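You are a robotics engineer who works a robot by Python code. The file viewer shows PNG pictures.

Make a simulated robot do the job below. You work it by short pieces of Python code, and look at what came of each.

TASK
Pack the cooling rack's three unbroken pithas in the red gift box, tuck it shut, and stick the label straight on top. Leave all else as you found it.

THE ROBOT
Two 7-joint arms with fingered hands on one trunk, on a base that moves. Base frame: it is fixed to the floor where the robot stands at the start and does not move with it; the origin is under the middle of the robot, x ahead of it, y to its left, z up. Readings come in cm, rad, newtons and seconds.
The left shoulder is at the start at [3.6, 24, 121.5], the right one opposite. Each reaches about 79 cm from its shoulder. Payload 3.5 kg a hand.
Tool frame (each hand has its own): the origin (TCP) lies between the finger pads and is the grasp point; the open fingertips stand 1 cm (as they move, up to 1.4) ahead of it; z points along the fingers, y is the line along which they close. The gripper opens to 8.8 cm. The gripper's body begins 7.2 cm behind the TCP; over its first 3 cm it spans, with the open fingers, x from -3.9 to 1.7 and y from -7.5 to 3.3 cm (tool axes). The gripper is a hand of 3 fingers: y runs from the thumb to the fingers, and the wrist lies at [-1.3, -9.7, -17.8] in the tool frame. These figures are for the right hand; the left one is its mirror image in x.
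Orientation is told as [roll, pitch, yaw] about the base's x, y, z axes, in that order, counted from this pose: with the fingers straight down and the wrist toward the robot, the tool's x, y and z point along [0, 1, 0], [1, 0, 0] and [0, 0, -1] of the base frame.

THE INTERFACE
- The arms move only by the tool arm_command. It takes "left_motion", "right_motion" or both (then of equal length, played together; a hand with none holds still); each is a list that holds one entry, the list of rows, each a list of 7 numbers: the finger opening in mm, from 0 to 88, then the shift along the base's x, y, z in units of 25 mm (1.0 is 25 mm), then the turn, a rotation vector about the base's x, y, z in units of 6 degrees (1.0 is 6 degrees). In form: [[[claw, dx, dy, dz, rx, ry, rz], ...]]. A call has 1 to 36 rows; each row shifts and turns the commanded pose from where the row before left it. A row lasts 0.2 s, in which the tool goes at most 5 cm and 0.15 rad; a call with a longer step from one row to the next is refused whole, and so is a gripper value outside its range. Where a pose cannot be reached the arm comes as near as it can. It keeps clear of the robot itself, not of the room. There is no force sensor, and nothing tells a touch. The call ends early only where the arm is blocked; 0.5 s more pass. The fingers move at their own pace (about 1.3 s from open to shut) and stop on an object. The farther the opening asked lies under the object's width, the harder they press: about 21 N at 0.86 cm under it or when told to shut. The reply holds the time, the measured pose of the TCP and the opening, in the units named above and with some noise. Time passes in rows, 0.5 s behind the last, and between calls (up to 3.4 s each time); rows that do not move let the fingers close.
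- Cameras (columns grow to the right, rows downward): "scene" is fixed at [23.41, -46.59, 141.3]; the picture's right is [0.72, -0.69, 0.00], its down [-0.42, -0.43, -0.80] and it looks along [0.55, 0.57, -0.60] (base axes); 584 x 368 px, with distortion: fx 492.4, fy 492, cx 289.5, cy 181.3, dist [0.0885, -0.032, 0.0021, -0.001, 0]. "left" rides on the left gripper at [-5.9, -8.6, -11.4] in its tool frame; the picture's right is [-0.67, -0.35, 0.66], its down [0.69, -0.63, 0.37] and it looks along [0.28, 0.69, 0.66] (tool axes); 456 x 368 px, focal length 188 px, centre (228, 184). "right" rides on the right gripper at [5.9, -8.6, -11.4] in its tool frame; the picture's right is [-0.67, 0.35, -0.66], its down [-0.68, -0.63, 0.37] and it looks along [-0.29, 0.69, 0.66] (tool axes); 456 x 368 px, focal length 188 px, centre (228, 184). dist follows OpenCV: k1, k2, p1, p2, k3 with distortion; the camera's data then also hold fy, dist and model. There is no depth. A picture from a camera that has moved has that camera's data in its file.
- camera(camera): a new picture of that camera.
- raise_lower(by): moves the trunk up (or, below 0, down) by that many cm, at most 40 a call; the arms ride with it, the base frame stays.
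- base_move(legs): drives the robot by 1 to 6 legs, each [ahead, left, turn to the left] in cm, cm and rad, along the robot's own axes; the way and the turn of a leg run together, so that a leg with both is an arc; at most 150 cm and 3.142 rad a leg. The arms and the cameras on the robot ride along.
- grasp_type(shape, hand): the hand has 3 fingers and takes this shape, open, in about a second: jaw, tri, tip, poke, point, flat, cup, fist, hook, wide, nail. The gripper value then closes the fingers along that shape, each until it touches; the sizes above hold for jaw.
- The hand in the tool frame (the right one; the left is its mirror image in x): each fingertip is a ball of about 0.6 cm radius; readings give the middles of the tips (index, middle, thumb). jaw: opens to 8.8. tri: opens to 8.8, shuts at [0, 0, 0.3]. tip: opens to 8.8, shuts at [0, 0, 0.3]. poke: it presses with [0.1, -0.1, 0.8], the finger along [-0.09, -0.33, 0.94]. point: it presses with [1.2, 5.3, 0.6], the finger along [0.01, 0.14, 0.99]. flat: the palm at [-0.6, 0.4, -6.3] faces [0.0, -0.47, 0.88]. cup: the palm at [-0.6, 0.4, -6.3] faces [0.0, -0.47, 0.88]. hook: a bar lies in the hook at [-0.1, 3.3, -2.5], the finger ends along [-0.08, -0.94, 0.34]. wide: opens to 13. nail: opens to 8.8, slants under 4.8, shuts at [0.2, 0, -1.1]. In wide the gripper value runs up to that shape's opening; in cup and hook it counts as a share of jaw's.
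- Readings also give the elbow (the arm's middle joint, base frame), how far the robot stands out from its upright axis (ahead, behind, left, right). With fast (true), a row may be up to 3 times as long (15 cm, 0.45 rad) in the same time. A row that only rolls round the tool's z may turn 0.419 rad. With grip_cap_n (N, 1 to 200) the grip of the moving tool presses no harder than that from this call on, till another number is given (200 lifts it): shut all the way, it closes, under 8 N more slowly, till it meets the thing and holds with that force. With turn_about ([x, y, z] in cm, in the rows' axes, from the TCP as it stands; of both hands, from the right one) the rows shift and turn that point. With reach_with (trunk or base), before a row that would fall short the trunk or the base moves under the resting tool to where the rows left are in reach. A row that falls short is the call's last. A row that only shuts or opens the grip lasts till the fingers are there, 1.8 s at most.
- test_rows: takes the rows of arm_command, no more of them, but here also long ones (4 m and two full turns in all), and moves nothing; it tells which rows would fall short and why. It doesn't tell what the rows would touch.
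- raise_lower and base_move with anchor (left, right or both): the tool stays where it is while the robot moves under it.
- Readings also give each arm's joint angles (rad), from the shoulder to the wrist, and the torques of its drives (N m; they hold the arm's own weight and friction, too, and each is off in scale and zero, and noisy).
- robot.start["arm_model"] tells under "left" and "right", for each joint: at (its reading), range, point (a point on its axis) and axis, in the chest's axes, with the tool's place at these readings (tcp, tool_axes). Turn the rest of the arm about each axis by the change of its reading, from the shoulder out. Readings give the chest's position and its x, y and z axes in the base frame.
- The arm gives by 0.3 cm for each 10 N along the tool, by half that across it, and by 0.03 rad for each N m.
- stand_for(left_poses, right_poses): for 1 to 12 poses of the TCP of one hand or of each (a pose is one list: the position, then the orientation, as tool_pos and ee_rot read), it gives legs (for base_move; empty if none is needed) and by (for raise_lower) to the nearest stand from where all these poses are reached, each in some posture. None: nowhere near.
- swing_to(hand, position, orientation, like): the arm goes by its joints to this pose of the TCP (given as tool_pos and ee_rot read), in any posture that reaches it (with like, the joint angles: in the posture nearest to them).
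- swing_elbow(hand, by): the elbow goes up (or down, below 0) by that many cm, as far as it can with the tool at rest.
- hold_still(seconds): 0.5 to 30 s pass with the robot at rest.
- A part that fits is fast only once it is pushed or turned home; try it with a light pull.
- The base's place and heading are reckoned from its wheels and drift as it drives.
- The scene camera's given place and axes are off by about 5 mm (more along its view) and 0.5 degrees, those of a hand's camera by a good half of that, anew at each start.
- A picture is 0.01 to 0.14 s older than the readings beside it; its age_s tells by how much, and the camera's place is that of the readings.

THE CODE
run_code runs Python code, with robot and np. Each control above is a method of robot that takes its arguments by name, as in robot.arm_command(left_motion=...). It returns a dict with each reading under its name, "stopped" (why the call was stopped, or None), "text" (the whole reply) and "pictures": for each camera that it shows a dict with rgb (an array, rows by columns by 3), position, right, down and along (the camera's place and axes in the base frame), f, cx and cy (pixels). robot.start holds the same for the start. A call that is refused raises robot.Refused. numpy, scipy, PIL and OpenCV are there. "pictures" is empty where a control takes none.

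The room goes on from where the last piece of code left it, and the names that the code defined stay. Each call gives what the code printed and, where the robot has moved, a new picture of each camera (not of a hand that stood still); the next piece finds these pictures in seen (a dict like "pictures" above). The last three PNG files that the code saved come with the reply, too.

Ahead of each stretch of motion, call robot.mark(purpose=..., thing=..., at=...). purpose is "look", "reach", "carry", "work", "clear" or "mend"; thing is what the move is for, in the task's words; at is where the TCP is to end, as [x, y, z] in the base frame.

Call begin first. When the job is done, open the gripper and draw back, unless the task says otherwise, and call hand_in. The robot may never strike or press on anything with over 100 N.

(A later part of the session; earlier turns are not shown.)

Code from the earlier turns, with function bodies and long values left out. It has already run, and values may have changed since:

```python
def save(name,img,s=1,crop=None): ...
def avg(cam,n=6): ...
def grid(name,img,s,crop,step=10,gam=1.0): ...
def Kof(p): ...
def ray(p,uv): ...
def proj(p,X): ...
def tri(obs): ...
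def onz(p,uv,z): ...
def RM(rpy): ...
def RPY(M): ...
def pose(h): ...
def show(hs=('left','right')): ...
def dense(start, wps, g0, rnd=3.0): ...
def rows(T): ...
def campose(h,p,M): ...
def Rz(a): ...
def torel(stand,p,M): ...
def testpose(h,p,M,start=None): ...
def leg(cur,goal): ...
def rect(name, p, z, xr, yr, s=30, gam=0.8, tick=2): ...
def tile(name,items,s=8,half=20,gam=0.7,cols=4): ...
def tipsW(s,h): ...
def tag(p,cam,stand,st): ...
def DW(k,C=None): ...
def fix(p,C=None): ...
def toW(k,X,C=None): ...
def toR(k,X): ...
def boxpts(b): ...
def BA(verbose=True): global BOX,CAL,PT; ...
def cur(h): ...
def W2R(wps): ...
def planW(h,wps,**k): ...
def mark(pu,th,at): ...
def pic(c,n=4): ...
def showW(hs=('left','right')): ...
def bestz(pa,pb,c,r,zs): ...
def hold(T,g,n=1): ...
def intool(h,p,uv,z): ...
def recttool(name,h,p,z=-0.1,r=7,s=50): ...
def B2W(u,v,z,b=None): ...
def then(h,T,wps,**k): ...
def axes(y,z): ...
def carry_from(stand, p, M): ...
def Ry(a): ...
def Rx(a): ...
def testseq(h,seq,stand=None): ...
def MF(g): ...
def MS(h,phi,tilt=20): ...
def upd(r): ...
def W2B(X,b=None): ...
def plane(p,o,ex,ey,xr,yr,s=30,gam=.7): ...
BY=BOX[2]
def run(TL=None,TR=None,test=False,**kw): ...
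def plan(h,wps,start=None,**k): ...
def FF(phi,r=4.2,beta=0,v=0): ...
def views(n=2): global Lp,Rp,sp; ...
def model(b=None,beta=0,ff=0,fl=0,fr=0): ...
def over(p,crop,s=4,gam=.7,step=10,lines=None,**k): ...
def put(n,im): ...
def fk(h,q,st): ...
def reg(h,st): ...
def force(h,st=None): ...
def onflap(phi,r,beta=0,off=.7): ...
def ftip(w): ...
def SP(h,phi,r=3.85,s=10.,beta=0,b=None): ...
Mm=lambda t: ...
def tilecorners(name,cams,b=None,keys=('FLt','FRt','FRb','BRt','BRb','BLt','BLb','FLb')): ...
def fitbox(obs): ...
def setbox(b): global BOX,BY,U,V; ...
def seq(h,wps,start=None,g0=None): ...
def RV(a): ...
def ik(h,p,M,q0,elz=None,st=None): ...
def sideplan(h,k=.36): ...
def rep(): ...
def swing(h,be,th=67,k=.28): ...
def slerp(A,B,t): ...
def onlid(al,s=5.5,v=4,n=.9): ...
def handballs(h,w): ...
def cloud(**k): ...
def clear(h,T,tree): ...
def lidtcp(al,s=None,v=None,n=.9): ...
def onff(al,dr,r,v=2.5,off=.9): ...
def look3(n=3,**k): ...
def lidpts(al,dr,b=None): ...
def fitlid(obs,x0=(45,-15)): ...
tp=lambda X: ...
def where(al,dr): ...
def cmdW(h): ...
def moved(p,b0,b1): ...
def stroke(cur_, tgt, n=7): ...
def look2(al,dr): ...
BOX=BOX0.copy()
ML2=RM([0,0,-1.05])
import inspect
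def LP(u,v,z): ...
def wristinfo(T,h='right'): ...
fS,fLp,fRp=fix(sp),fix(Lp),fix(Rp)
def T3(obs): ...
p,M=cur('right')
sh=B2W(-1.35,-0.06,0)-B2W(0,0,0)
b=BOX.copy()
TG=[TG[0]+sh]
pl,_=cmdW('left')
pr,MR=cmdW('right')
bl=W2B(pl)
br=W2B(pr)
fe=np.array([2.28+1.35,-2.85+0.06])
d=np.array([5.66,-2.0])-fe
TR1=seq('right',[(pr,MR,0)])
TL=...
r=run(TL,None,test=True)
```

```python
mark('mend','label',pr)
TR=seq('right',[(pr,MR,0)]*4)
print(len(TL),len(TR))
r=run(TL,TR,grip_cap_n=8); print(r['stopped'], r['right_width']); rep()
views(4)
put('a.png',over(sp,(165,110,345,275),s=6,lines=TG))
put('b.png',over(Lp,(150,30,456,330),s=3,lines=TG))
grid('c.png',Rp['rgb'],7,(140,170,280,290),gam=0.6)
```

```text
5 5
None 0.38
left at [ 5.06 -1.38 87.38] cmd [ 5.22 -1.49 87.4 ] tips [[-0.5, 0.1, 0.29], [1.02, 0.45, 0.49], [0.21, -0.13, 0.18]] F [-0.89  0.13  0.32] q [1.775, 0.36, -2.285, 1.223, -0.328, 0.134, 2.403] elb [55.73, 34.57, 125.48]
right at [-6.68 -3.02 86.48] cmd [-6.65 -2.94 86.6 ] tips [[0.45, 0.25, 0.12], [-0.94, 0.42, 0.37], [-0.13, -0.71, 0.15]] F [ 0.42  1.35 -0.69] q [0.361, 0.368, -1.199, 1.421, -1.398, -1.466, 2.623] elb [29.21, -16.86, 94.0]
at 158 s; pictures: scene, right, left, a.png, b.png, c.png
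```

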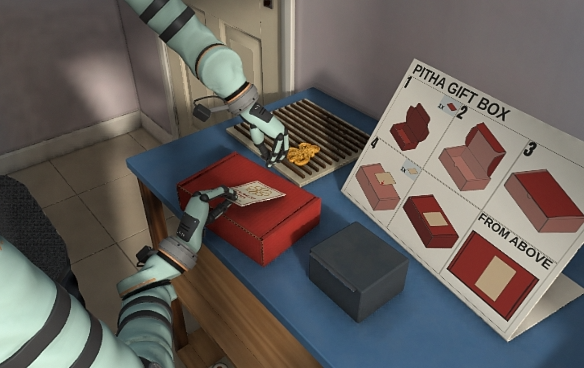

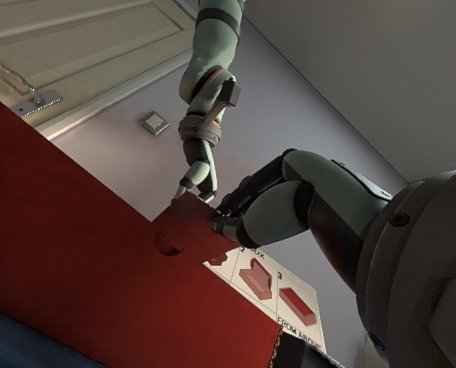

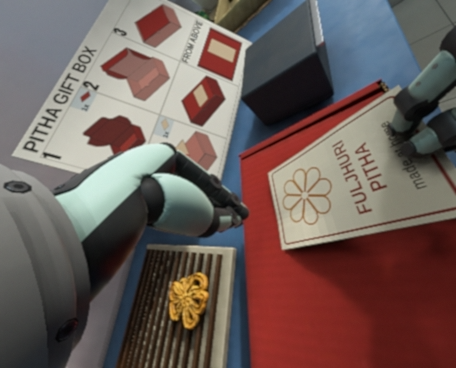

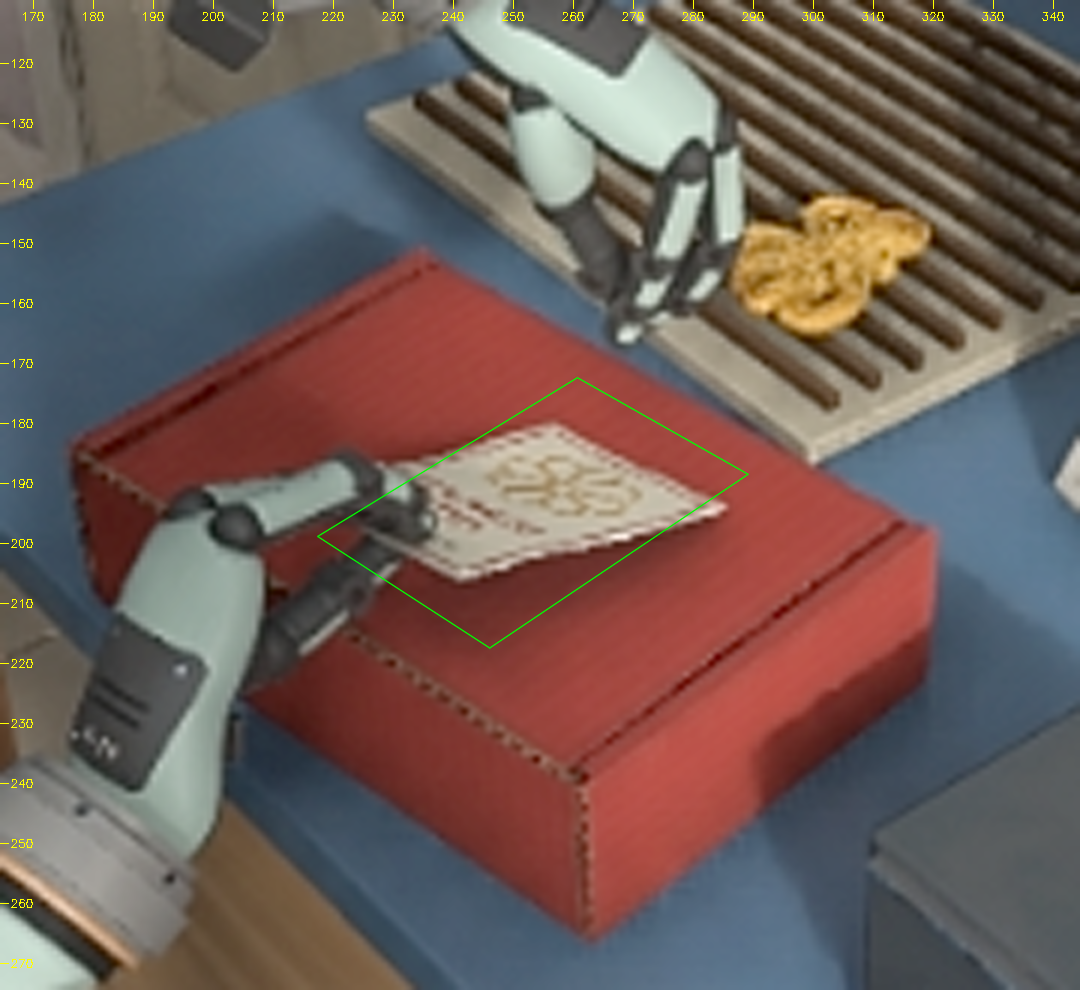

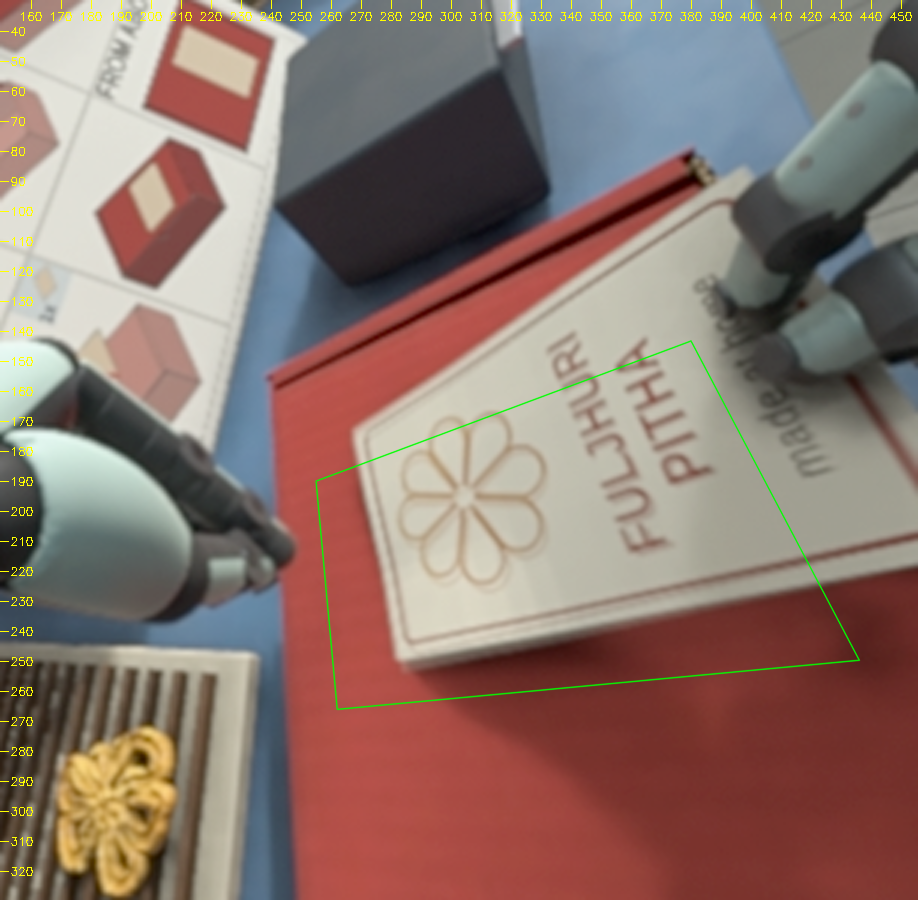

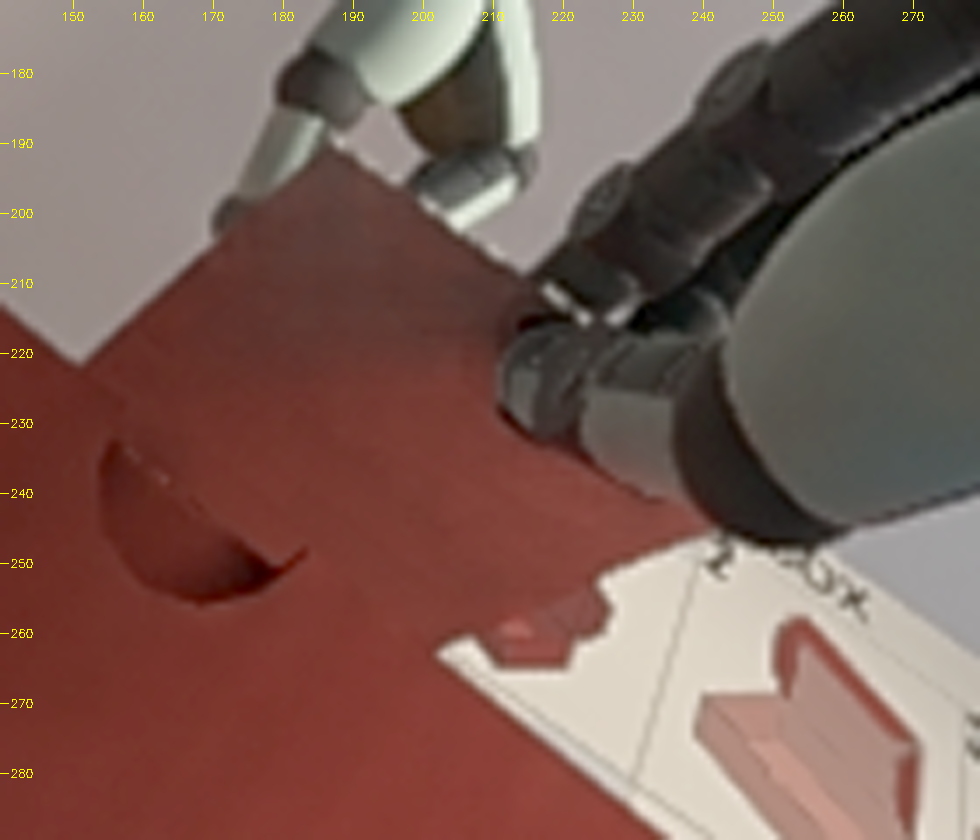

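```python
views(4); rep()
grid('a.png',sp['rgb'],9,(205,160,305,225),gam=0.8)
grid('b.png',Lp['rgb'],4,(230,60,456,280))
```

```text
left at [ 5.06 -1.38 87.38] cmd [ 5.22 -1.49 87.4 ] tips [[-0.5, 0.1, 0.29], [1.02, 0.45, 0.49], [0.21, -0.13, 0.18]] F [-0.89  0.13  0.32] q [1.775, 0.36, -2.285, 1.223, -0.328, 0.134, 2.403] elb [55.73, 34.57, 125.48]
right at [-6.68 -3.02 86.48] cmd [-6.65 -2.94 86.6 ] tips [[0.45, 0.25, 0.12], [-0.94, 0.42, 0.37], [-0.13, -0.71, 0.15]] F [ 0.42  1.35 -0.69] q [0.361, 0.368, -1.199, 1.421, -1.398, -1.466, 2.623] elb [29.21, -16.86, 94.0]
at 158 s; pictures: a.png, b.png
```

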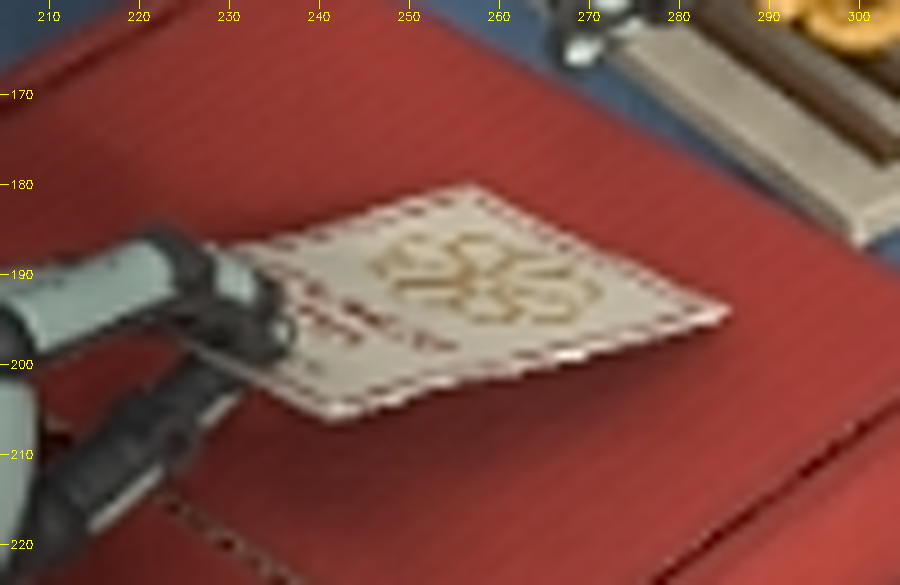

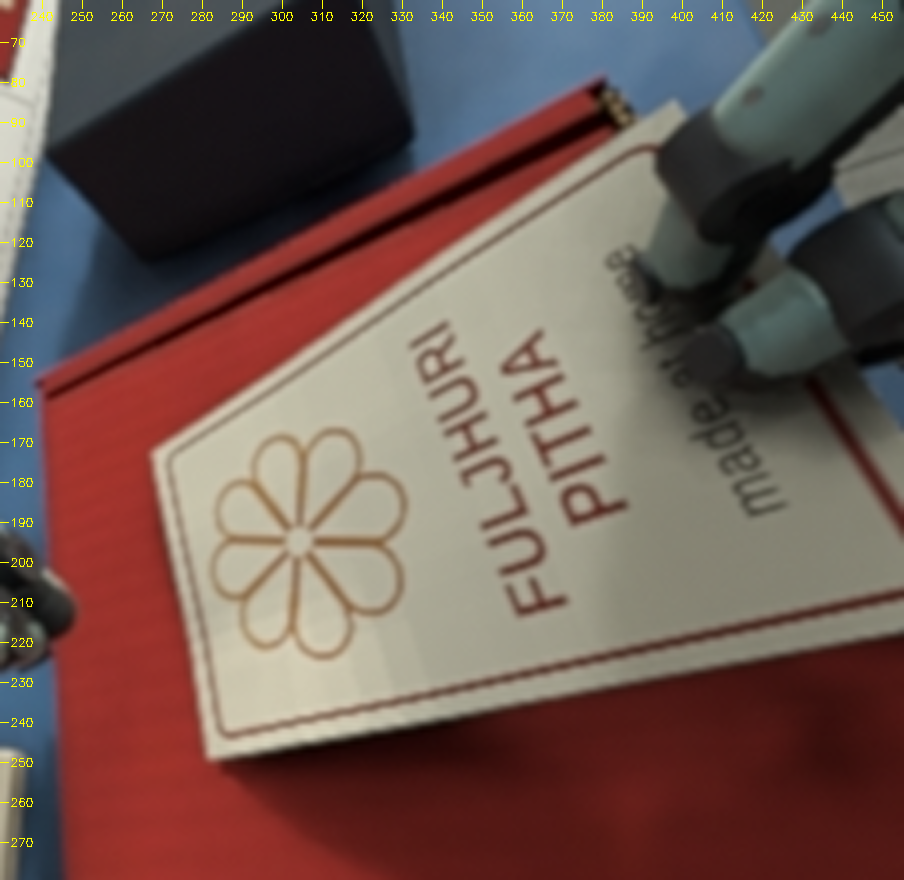

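```python
fS,fLp,fRp=fix(sp),fix(Lp),fix(Rp)
CO={}
for nm,obs in [('farL',[(fS,(256.7,179.6)),(fLp,(281,249.7))]),('farR',[(fS,(286,194.2)),(fLp,(267,172.5))]),('nearR',[(fS,(241.7,206.4)),(fLp,(399,84))]),
               ('boxFR',[(fS,(320.8,197.8)),(fLp,(238.7,155))]),('boxNR',[(fS,(262.3,239.5)),(fLp,(380.5,78.5))])]:
    o=tri(obs); CO[nm]=W2B(o[0]); print(nm,np.round(CO[nm],2), o[1:])
e=CO['farL']-CO['farR']; print('far edge yaw',np.degrees(np.arctan2(-e[0],e[1])),'roll',np.degrees(np.arctan2(e[2],e[1])),np.linalg.norm(e))
e=CO['farR']-CO['nearR']; print('right edge yaw',np.degrees(np.arctan2(e[1],e[0])),np.linalg.norm(e))
print((CO['farL']+CO['farR'])/2)
```

```text
farL [ 3.53  0.74 82.68] ([[0.2, -0.2], [0.6, 0.2]],)
farR [ 3.62 -6.98 83.16] ([[0.2, -0.2], [0.5, 0.1]],)
nearR [-7.28 -6.74 86.76] ([[-0.1, 0.1], [-0.6, 0.0]],)
boxFR [  7.83 -11.91  82.42] ([[-0.0, 0.1], [-0.2, 0.0]],)
boxNR [ -7.66 -11.86  82.62] ([[-0.2, 0.1], [-0.7, 0.1]],)
far edge yaw 0.6866047610481657 roll -3.5560223133188837 7.738199824363442
right edge yaw -1.272479037060905 11.476259209550955
[ 3.57 -3.12 82.92]
at 158 s; pictures: none, as the robot has not moved
```

```python
pr,MR=cmdW('right'); br=W2B(pr); pl,_=cmdW('left'); bl=W2B(pl)
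tu,tv=br[0]+1.95,br[1]+1.1
TR=seq('right',[(B2W(br[0]+0.2,br[1]+0.1,87.1),MR,0),(B2W(br[0]+1.0,br[1]+0.55,87.25),MR,0),(B2W(tu-0.1,tv-0.05,87.1),MR,0),(B2W(tu,tv,86.5),MR,0),(B2W(tu,tv,86.0),MR,0),(B2W(tu,tv,85.9),MR,0)]+[(B2W(tu,tv,85.9),MR,0)]*5)
lw=[(bl[0],bl[1],87.4),(bl[0]-0.1,bl[1]-0.05,87.35),(bl[0]-0.3,bl[1]-0.15,87.1),(4.7,-1.75,86.7),(4.45,-1.9,86.1),(4.3,-1.95,85.4),(4.25,-1.95,84.7),(4.25,-1.95,84.15),(4.25,-1.95,83.75),(4.25,-1.95,83.45),(4.25,-1.95,83.3)]
TL=seq('left',[(B2W(*w),ML2,0) for w in lw])
print(len(TL),len(TR))
r=run(TL,TR,test=True)
if r['text'].count('every row')>=1 and 'short' not in r['text']:
    mark('mend','label',B2W(tu,tv,85.9))
    r=run(TL,TR); print(r['stopped'], r['right_width']); rep()
    views(4)
    put('a.png',over(sp,(165,110,345,275),s=6,lines=TG))
    put('b.png',over(Lp,(150,30,456,330),s=3,lines=TG))
    grid('c.png',Rp['rgb'],7,(140,170,280,290),gam=0.6)
```

```text
12 12
every row is in reach
left fingertips at the last pose, as now bent (base frame): [[72.4, 9.4, 83.0], [73.9, 9.8, 82.9], [73.0, 9.8, 83.2]]
right fingertips at the last pose, as now bent (base frame): [[64.2, 9.8, 86.0], [64.4, 8.4, 86.2], [64.1, 9.3, 85.1]]
None 0.01
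left at [ 3.95 -1.96 83.46] cmd [ 4.25 -1.95 83.3 ] tips [[-0.54, -0.03, 0.32], [1.04, 0.13, 0.36], [0.22, -0.01, 0.13]] F [ 0.21  0.71 -8.85] q [1.691, 0.302, -2.286, 1.159, -0.316, 0.089, 2.388] elb [55.37, 33.54, 122.26]
right at [-4.79 -1.86 86.03] cmd [-4.7  -1.84 85.9 ] tips [[0.41, 0.13, 0.35], [-0.95, 0.2, 0.19], [-0.01, -0.79, 0.24]] F [ 0.63  0.68 -0.69] q [0.4, 0.304, -1.187, 1.314, -1.405, -1.457, 2.658] elb [30.65, -14.7, 93.79]
at 161 s; pictures: scene, right, left, a.png, b.png, c.png
```

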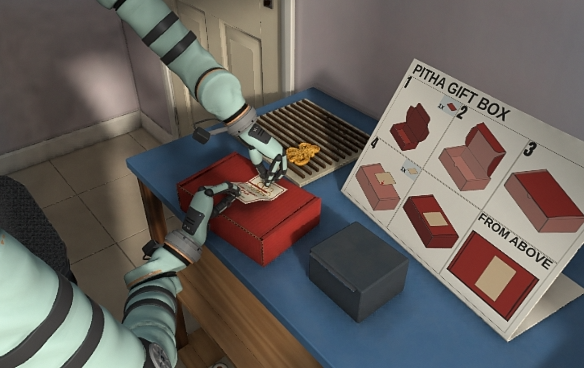

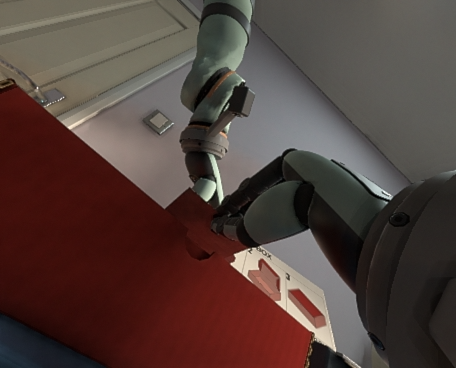

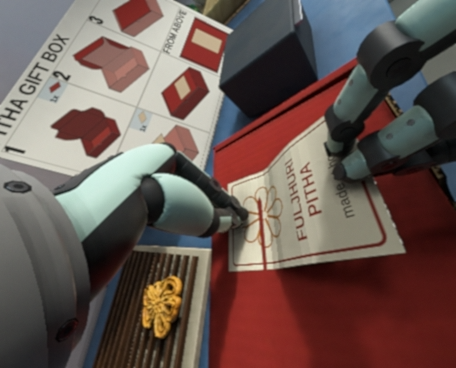

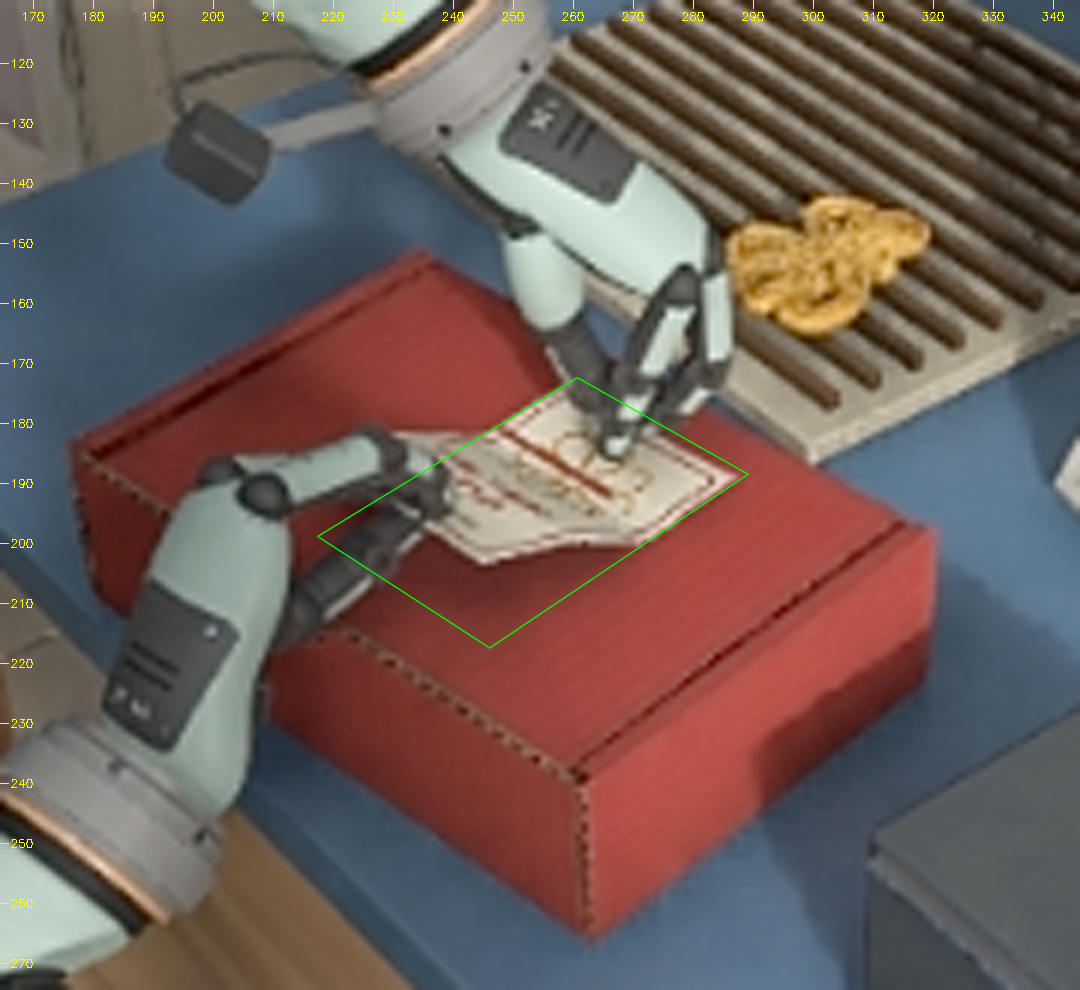

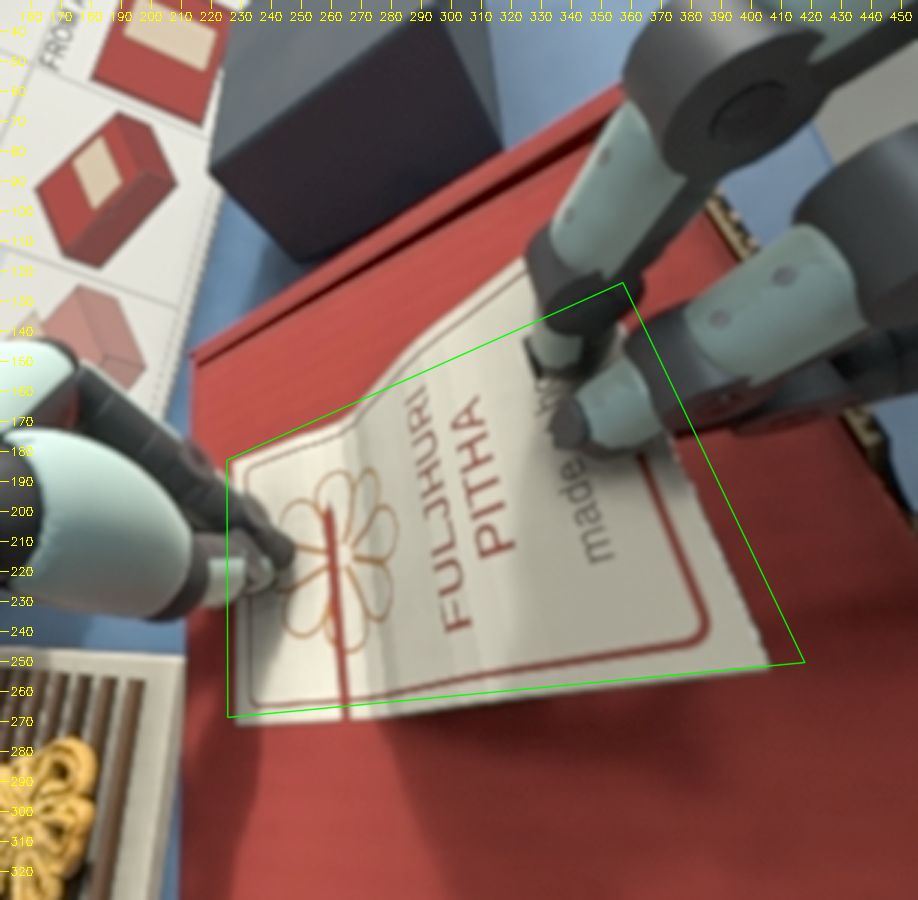

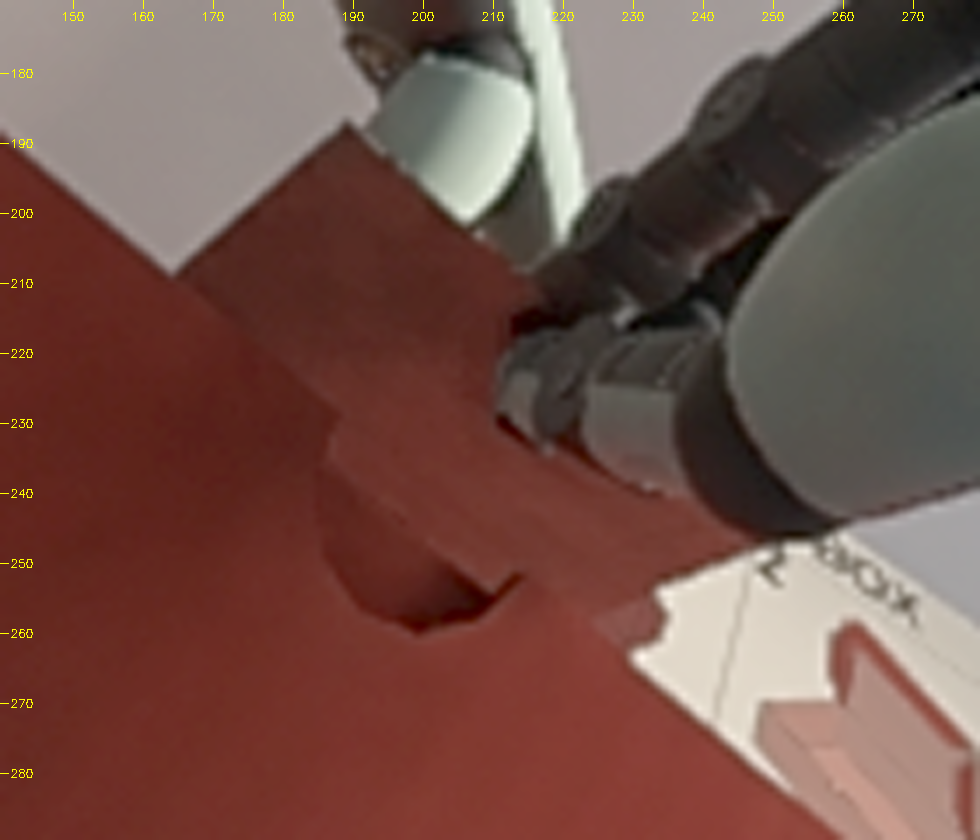

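```python
fS,fLp,fRp=fix(sp),fix(Lp),fix(Rp)
rect('a.png',fLp,82.7,(66,80),(-2,18),s=45)
grid('b.png',Lp['rgb'],6,(200,130,350,290))
for nm,uv in [('farL',(228.3,271.3)),('farR',(226.3,183.3)),('boxFR',(213,147.5)),('boxfar',(209.8,328)),('boxfar2',(211,260))]:
    print(nm,np.round(W2B(onz(fLp,uv,82.7)),2))
```

```text
farL [ 5.35  2.07 82.7 ]
farR [ 5.49 -5.72 82.7 ]
boxFR [  7.55 -11.35  82.7 ]
boxfar [ 7.2   5.72 82.7 ]
boxfar2 [ 7.3   1.08 82.7 ]
at 161 s; pictures: a.png, b.png
```

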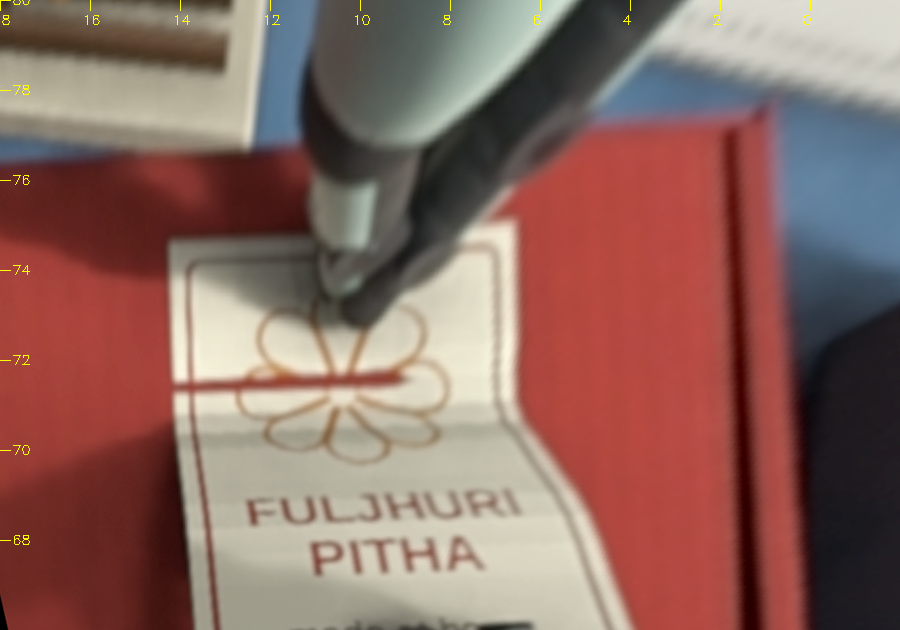

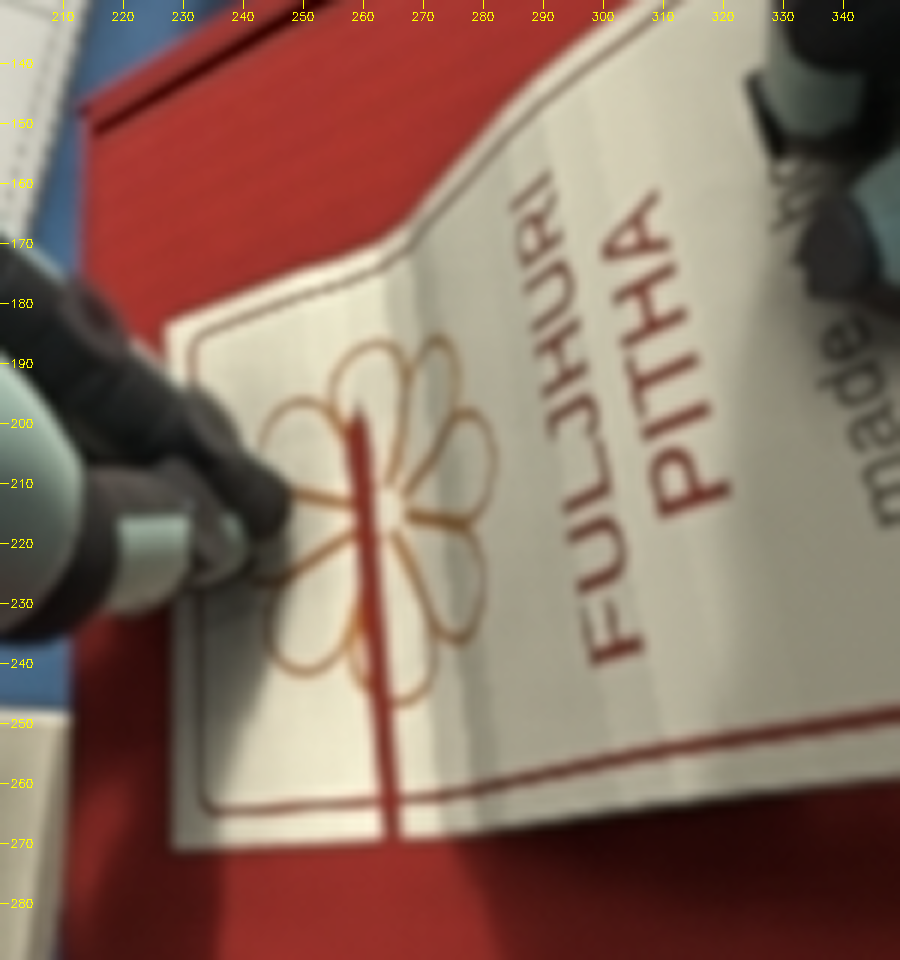

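```python
mark('clear','label',B2W(tu+0.25,tv,86.4))
TR=seq('right',[(B2W(tu+0.13,tv,86.15),MR,15),(B2W(tu+0.25,tv,86.4),MR,15)]+[(B2W(tu+0.25,tv,86.4),MR,15)]*2)
r=run(None,TR,grip_cap_n=200); print(r['stopped'], r['right_width'], r['t']); rep()
views(1)
for i in range(3):
    q=robot.camera(camera='right'); print({k:q[k] for k in q if k in('t','right_width','right_fingertips')})
views(4)
put('a.png',over(sp,(165,110,345,275),s=6,lines=TG))
put('b.png',over(Lp,(150,30,456,330),s=3,lines=TG))
grid('c.png',Rp['rgb'],7,(140,170,280,290),gam=0.6)
```

```text
None 1.92 162.8
left at [ 3.91 -1.99 83.45] cmd [ 4.25 -1.95 83.3 ] tips [[-0.43, -0.1, 0.2], [1.04, 0.13, 0.36], [0.22, -0.01, 0.13]] F [-0.73  2.19 -7.76] q [1.691, 0.304, -2.286, 1.162, -0.316, 0.087, 2.388] elb [55.37, 33.54, 122.26]
right at [-4.59 -1.8  86.53] cmd [-4.45 -1.84 86.4 ] tips [[0.47, 1.34, 0.32], [-1.0, 1.33, 0.24], [0.06, -1.9, 0.13]] F [ 0.6   0.61 -0.93] q [0.405, 0.307, -1.183, 1.33, -1.398, -1.447, 2.642] elb [30.8, -15.11, 93.57]
{}
{}
{}
at 163 s; pictures: scene, right, a.png, b.png, c.png
```

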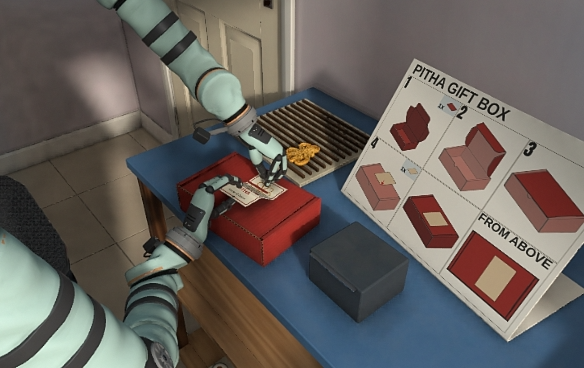

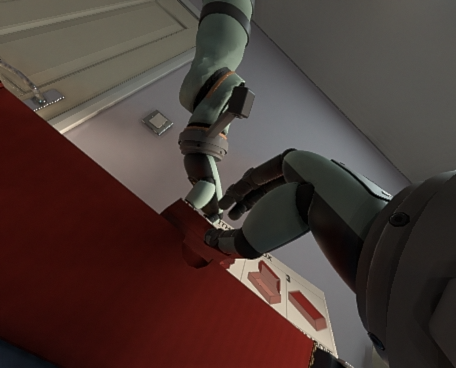

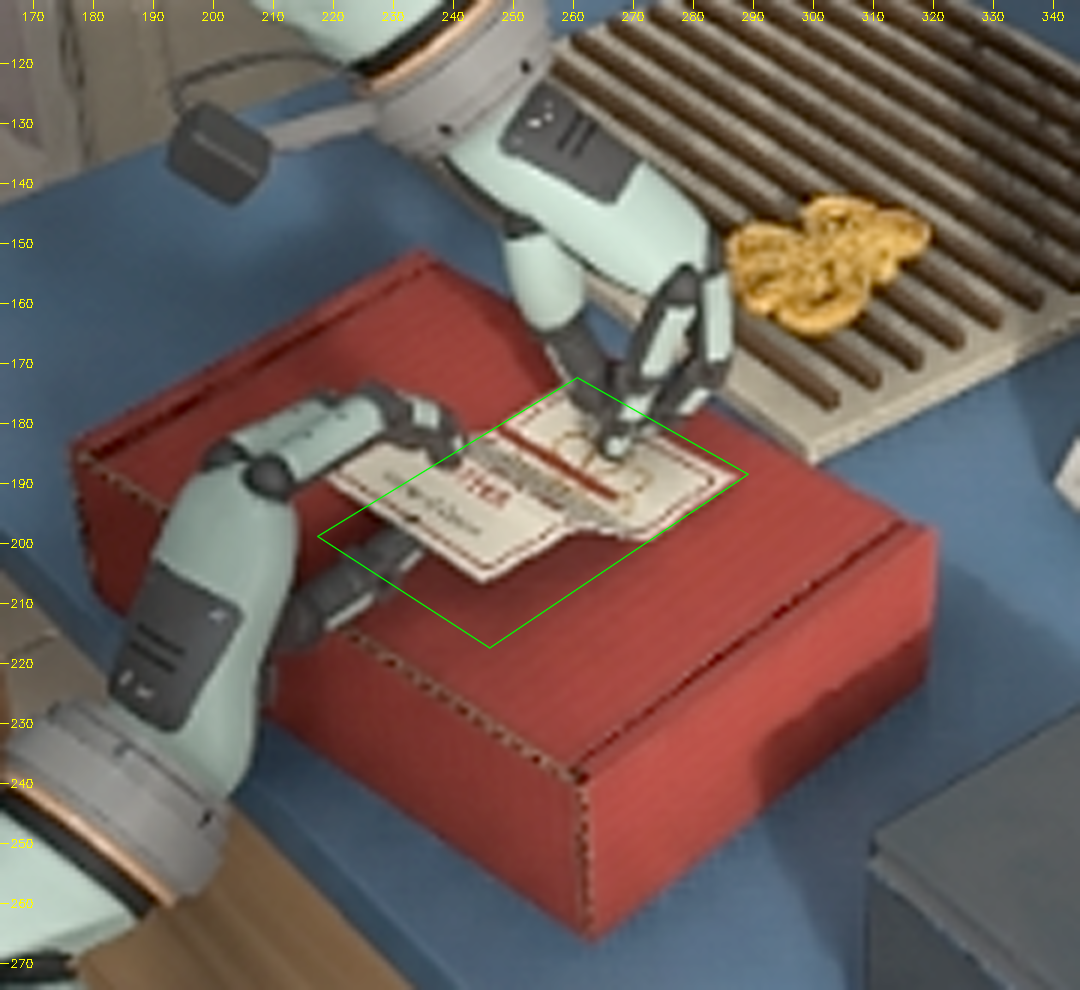

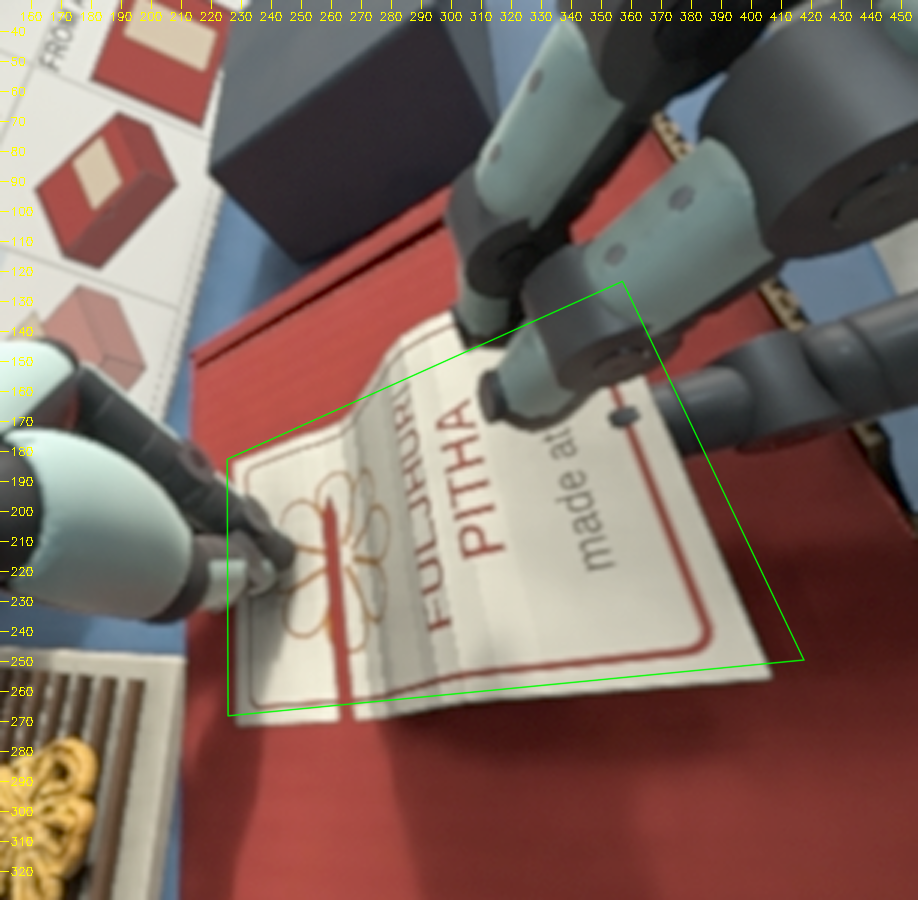

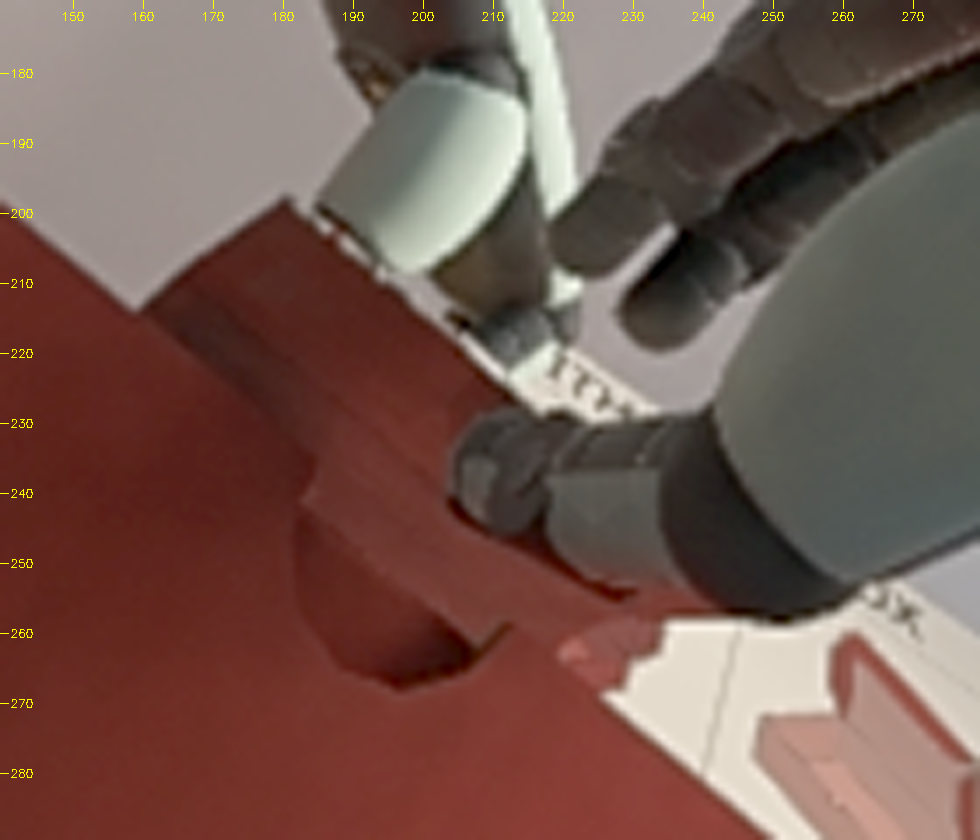

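```python
views(8)
fS,fLp,fRp=fix(sp),fix(Lp),fix(Rp)
def onv(p,uv,v):
    o=np.array(p['position'],float); X=onz(p,uv,80.0); a=W2B(o); b=W2B(X); t=(v-a[1])/(b[1]-a[1]); return a+t*(b-a)
for uv in [(288,189),(280,194.5),(272.3,199.3),(266,199),(259.5,198),(252,202),(245,206.5)]:
    print('R',uv,np.round(onv(fS,uv,-5.7),2))
for uv in [(228.3,271),(277,269),(300,263.5),(330,261),(406.5,256)]:
    print('L',uv,np.round(onv(fLp,uv,2.05),2))
print(tri([(fS,(219,189.3)),(fLp,(406.5,256))]))
print(np.round(W2B(tri([(fS,(219,189.3)),(fLp,(406.5,256)),(fRp,(180.5,197.5))])[0]),2))
print('blob',np.round(W2B(tri([(fS,(233,195.8)),(fLp,(357.5,168.3))])[0]),2))
p,M=cur('right'); 
for t in r['right_fingertips']: print(np.round(W2B(p+M@np.array(t)),2))
grid('a.png',Lp['rgb'],9,(310,125,420,215),gam=0.8)
grid('b.png',Rp['rgb'],12,(175,200,255,270),gam=0.55)
grid('c.png',sp['rgb'],12,(205,170,285,225),gam=0.7)
```

```text
R (288, 189) [ 5.52 -5.7  82.58]
R (280, 194.5) [ 3.28 -5.7  82.54]
R (272.3, 199.3) [ 1.2  -5.7  82.63]
R (266, 199) [-0.43 -5.7  83.69]
R (259.5, 198) [-2.05 -5.7  84.89]
R (252, 202) [-3.9  -5.7  85.09]
R (245, 206.5) [-5.6  -5.7  85.11]
L (228.3, 271) [ 5.67  2.05 82.35]
L (277, 269) [ 2.15  2.05 80.95]
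L (300, 263.5) [-0.52  2.05 83.15]
L (330, 261) [-2.12  2.05 83.08]
L (406.5, 256) [-5.21  2.05 82.4 ]
(array([64.25, 13.78, 84.41]), [[-0.9, 0.2], [-6.1, -2.4]])
[-5.18  2.   84.8 ]
blob [-4.83 -1.71 84.86]
[-4.02 -1.3  87.77]
[-4.03 -2.78 87.78]
[-4.85 -1.76 84.64]
at 163 s; pictures: a.png, b.png, c.png
```

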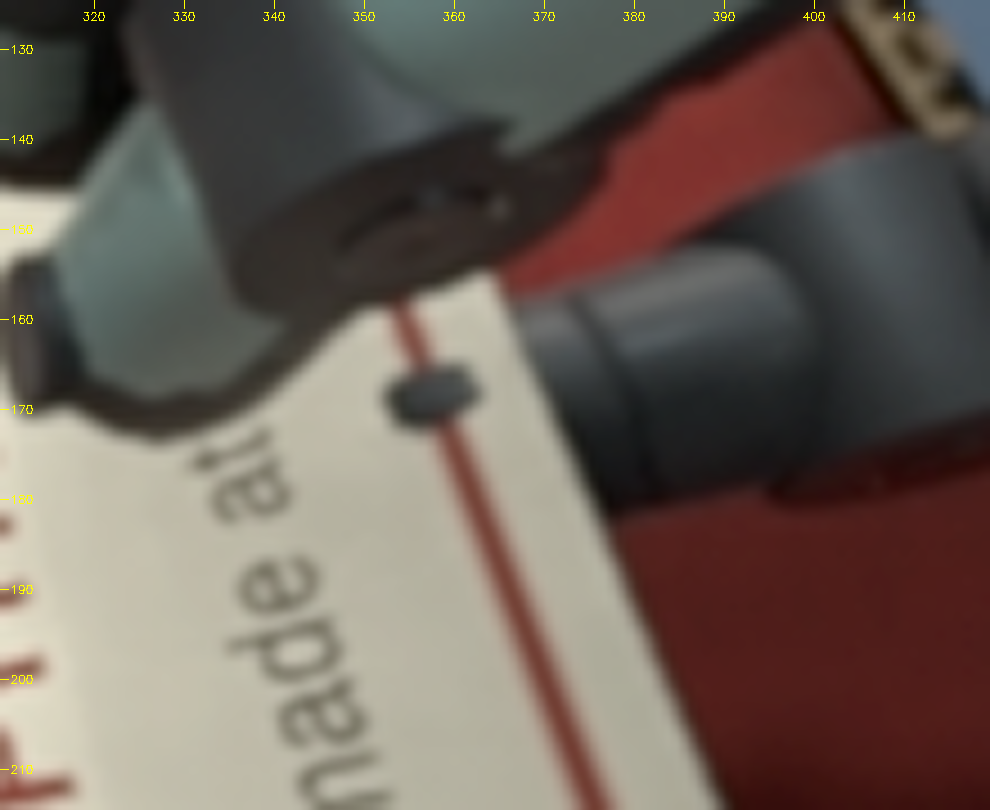

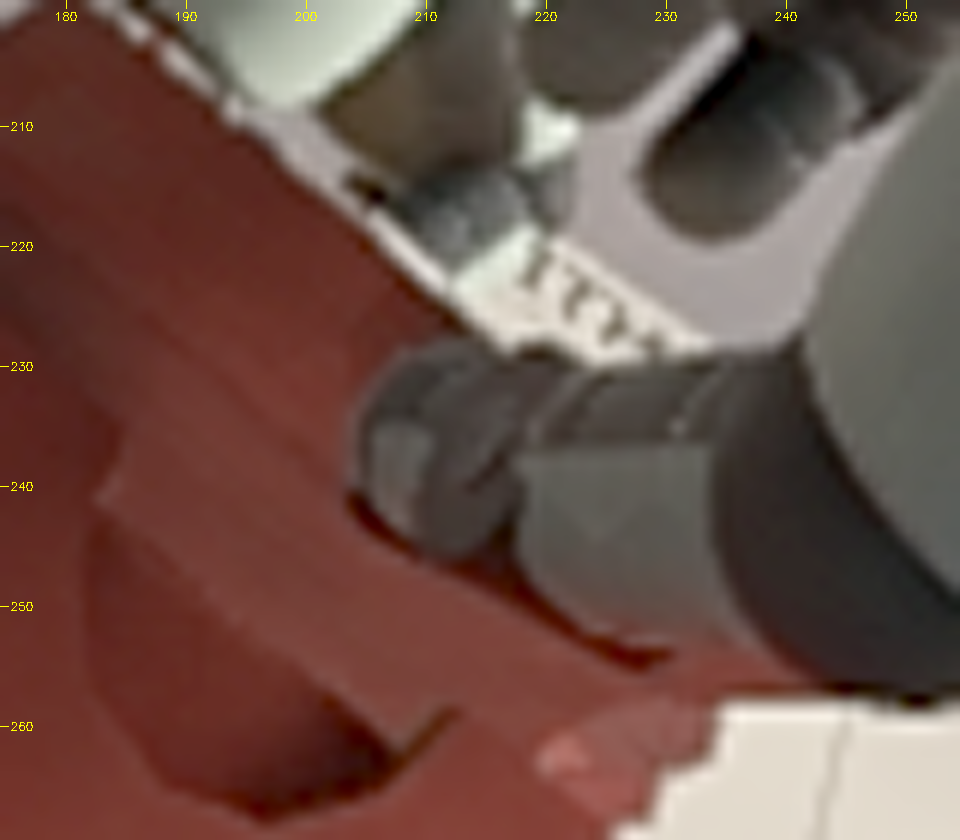

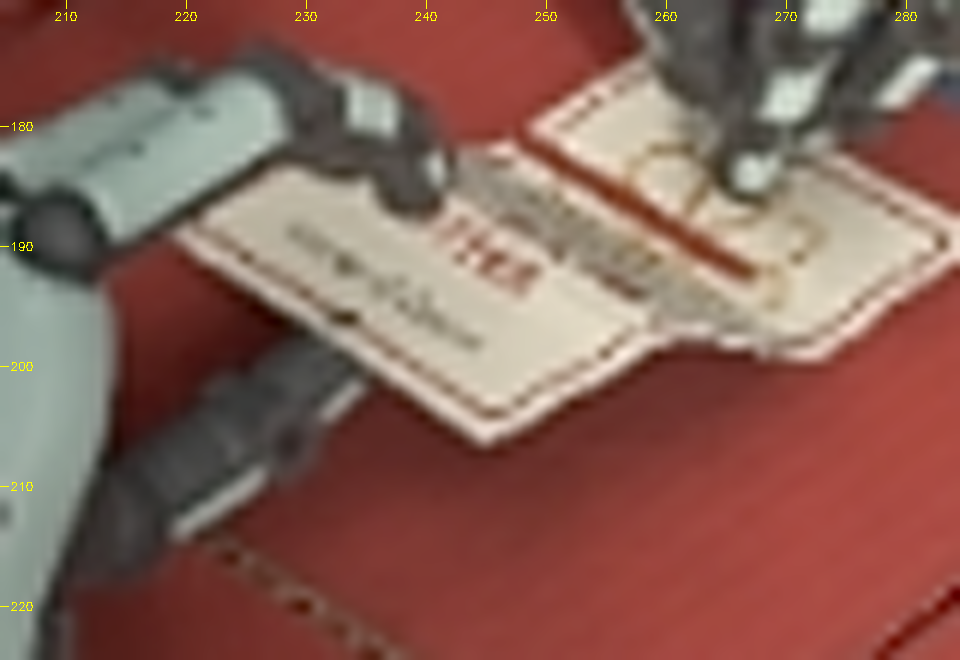

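```python
pr,MR=cmdW('right'); br=W2B(pr); pl,_=cmdW('left'); bl=W2B(pl)
TL=seq('left',[(B2W(bl[0],bl[1],83.15),ML2,0)]+[(B2W(bl[0],bl[1],83.05),ML2,0)]*5)
TR=seq('right',[(B2W(br[0]-d,br[1],br[2]),MR,17) for d in (0.1,0.3,0.55,0.8,1.05,1.3)])
mark('clear','label',B2W(br[0]-1.3,br[1],br[2]))
r=run(TL,TR); print(r['stopped'], r['right_width'], r['t']); rep()
views(4)
put('a.png',over(sp,(165,110,345,275),s=6,lines=TG))
put('b.png',over(Lp,(150,30,456,330),s=3,lines=TG))
grid('c.png',Rp['rgb'],7,(140,170,280,290),gam=0.6)
```

```text
None 1.83 164.7
left at [ 3.93 -1.98 83.5 ] cmd [ 4.25 -1.95 83.05] tips [[-0.51, -0.02, 0.34], [1.04, 0.13, 0.36], [0.16, 0.03, 0.21]] F [  1.29   1.98 -13.07] q [1.689, 0.304, -2.285, 1.159, -0.316, 0.089, 2.384] elb [55.61, 33.38, 121.86]
right at [-5.72 -1.87 86.3 ] cmd [-5.75 -1.84 86.4 ] tips [[0.5, 1.37, 0.31], [-0.94, 1.38, 0.27], [-0.06, -1.77, 0.31]] F [-5.56 -0.33  0.95] q [0.384, 0.319, -1.189, 1.36, -1.407, -1.457, 2.634] elb [29.74, -15.28, 93.63]
at 165 s; pictures: scene, right, a.png, b.png, c.png
```

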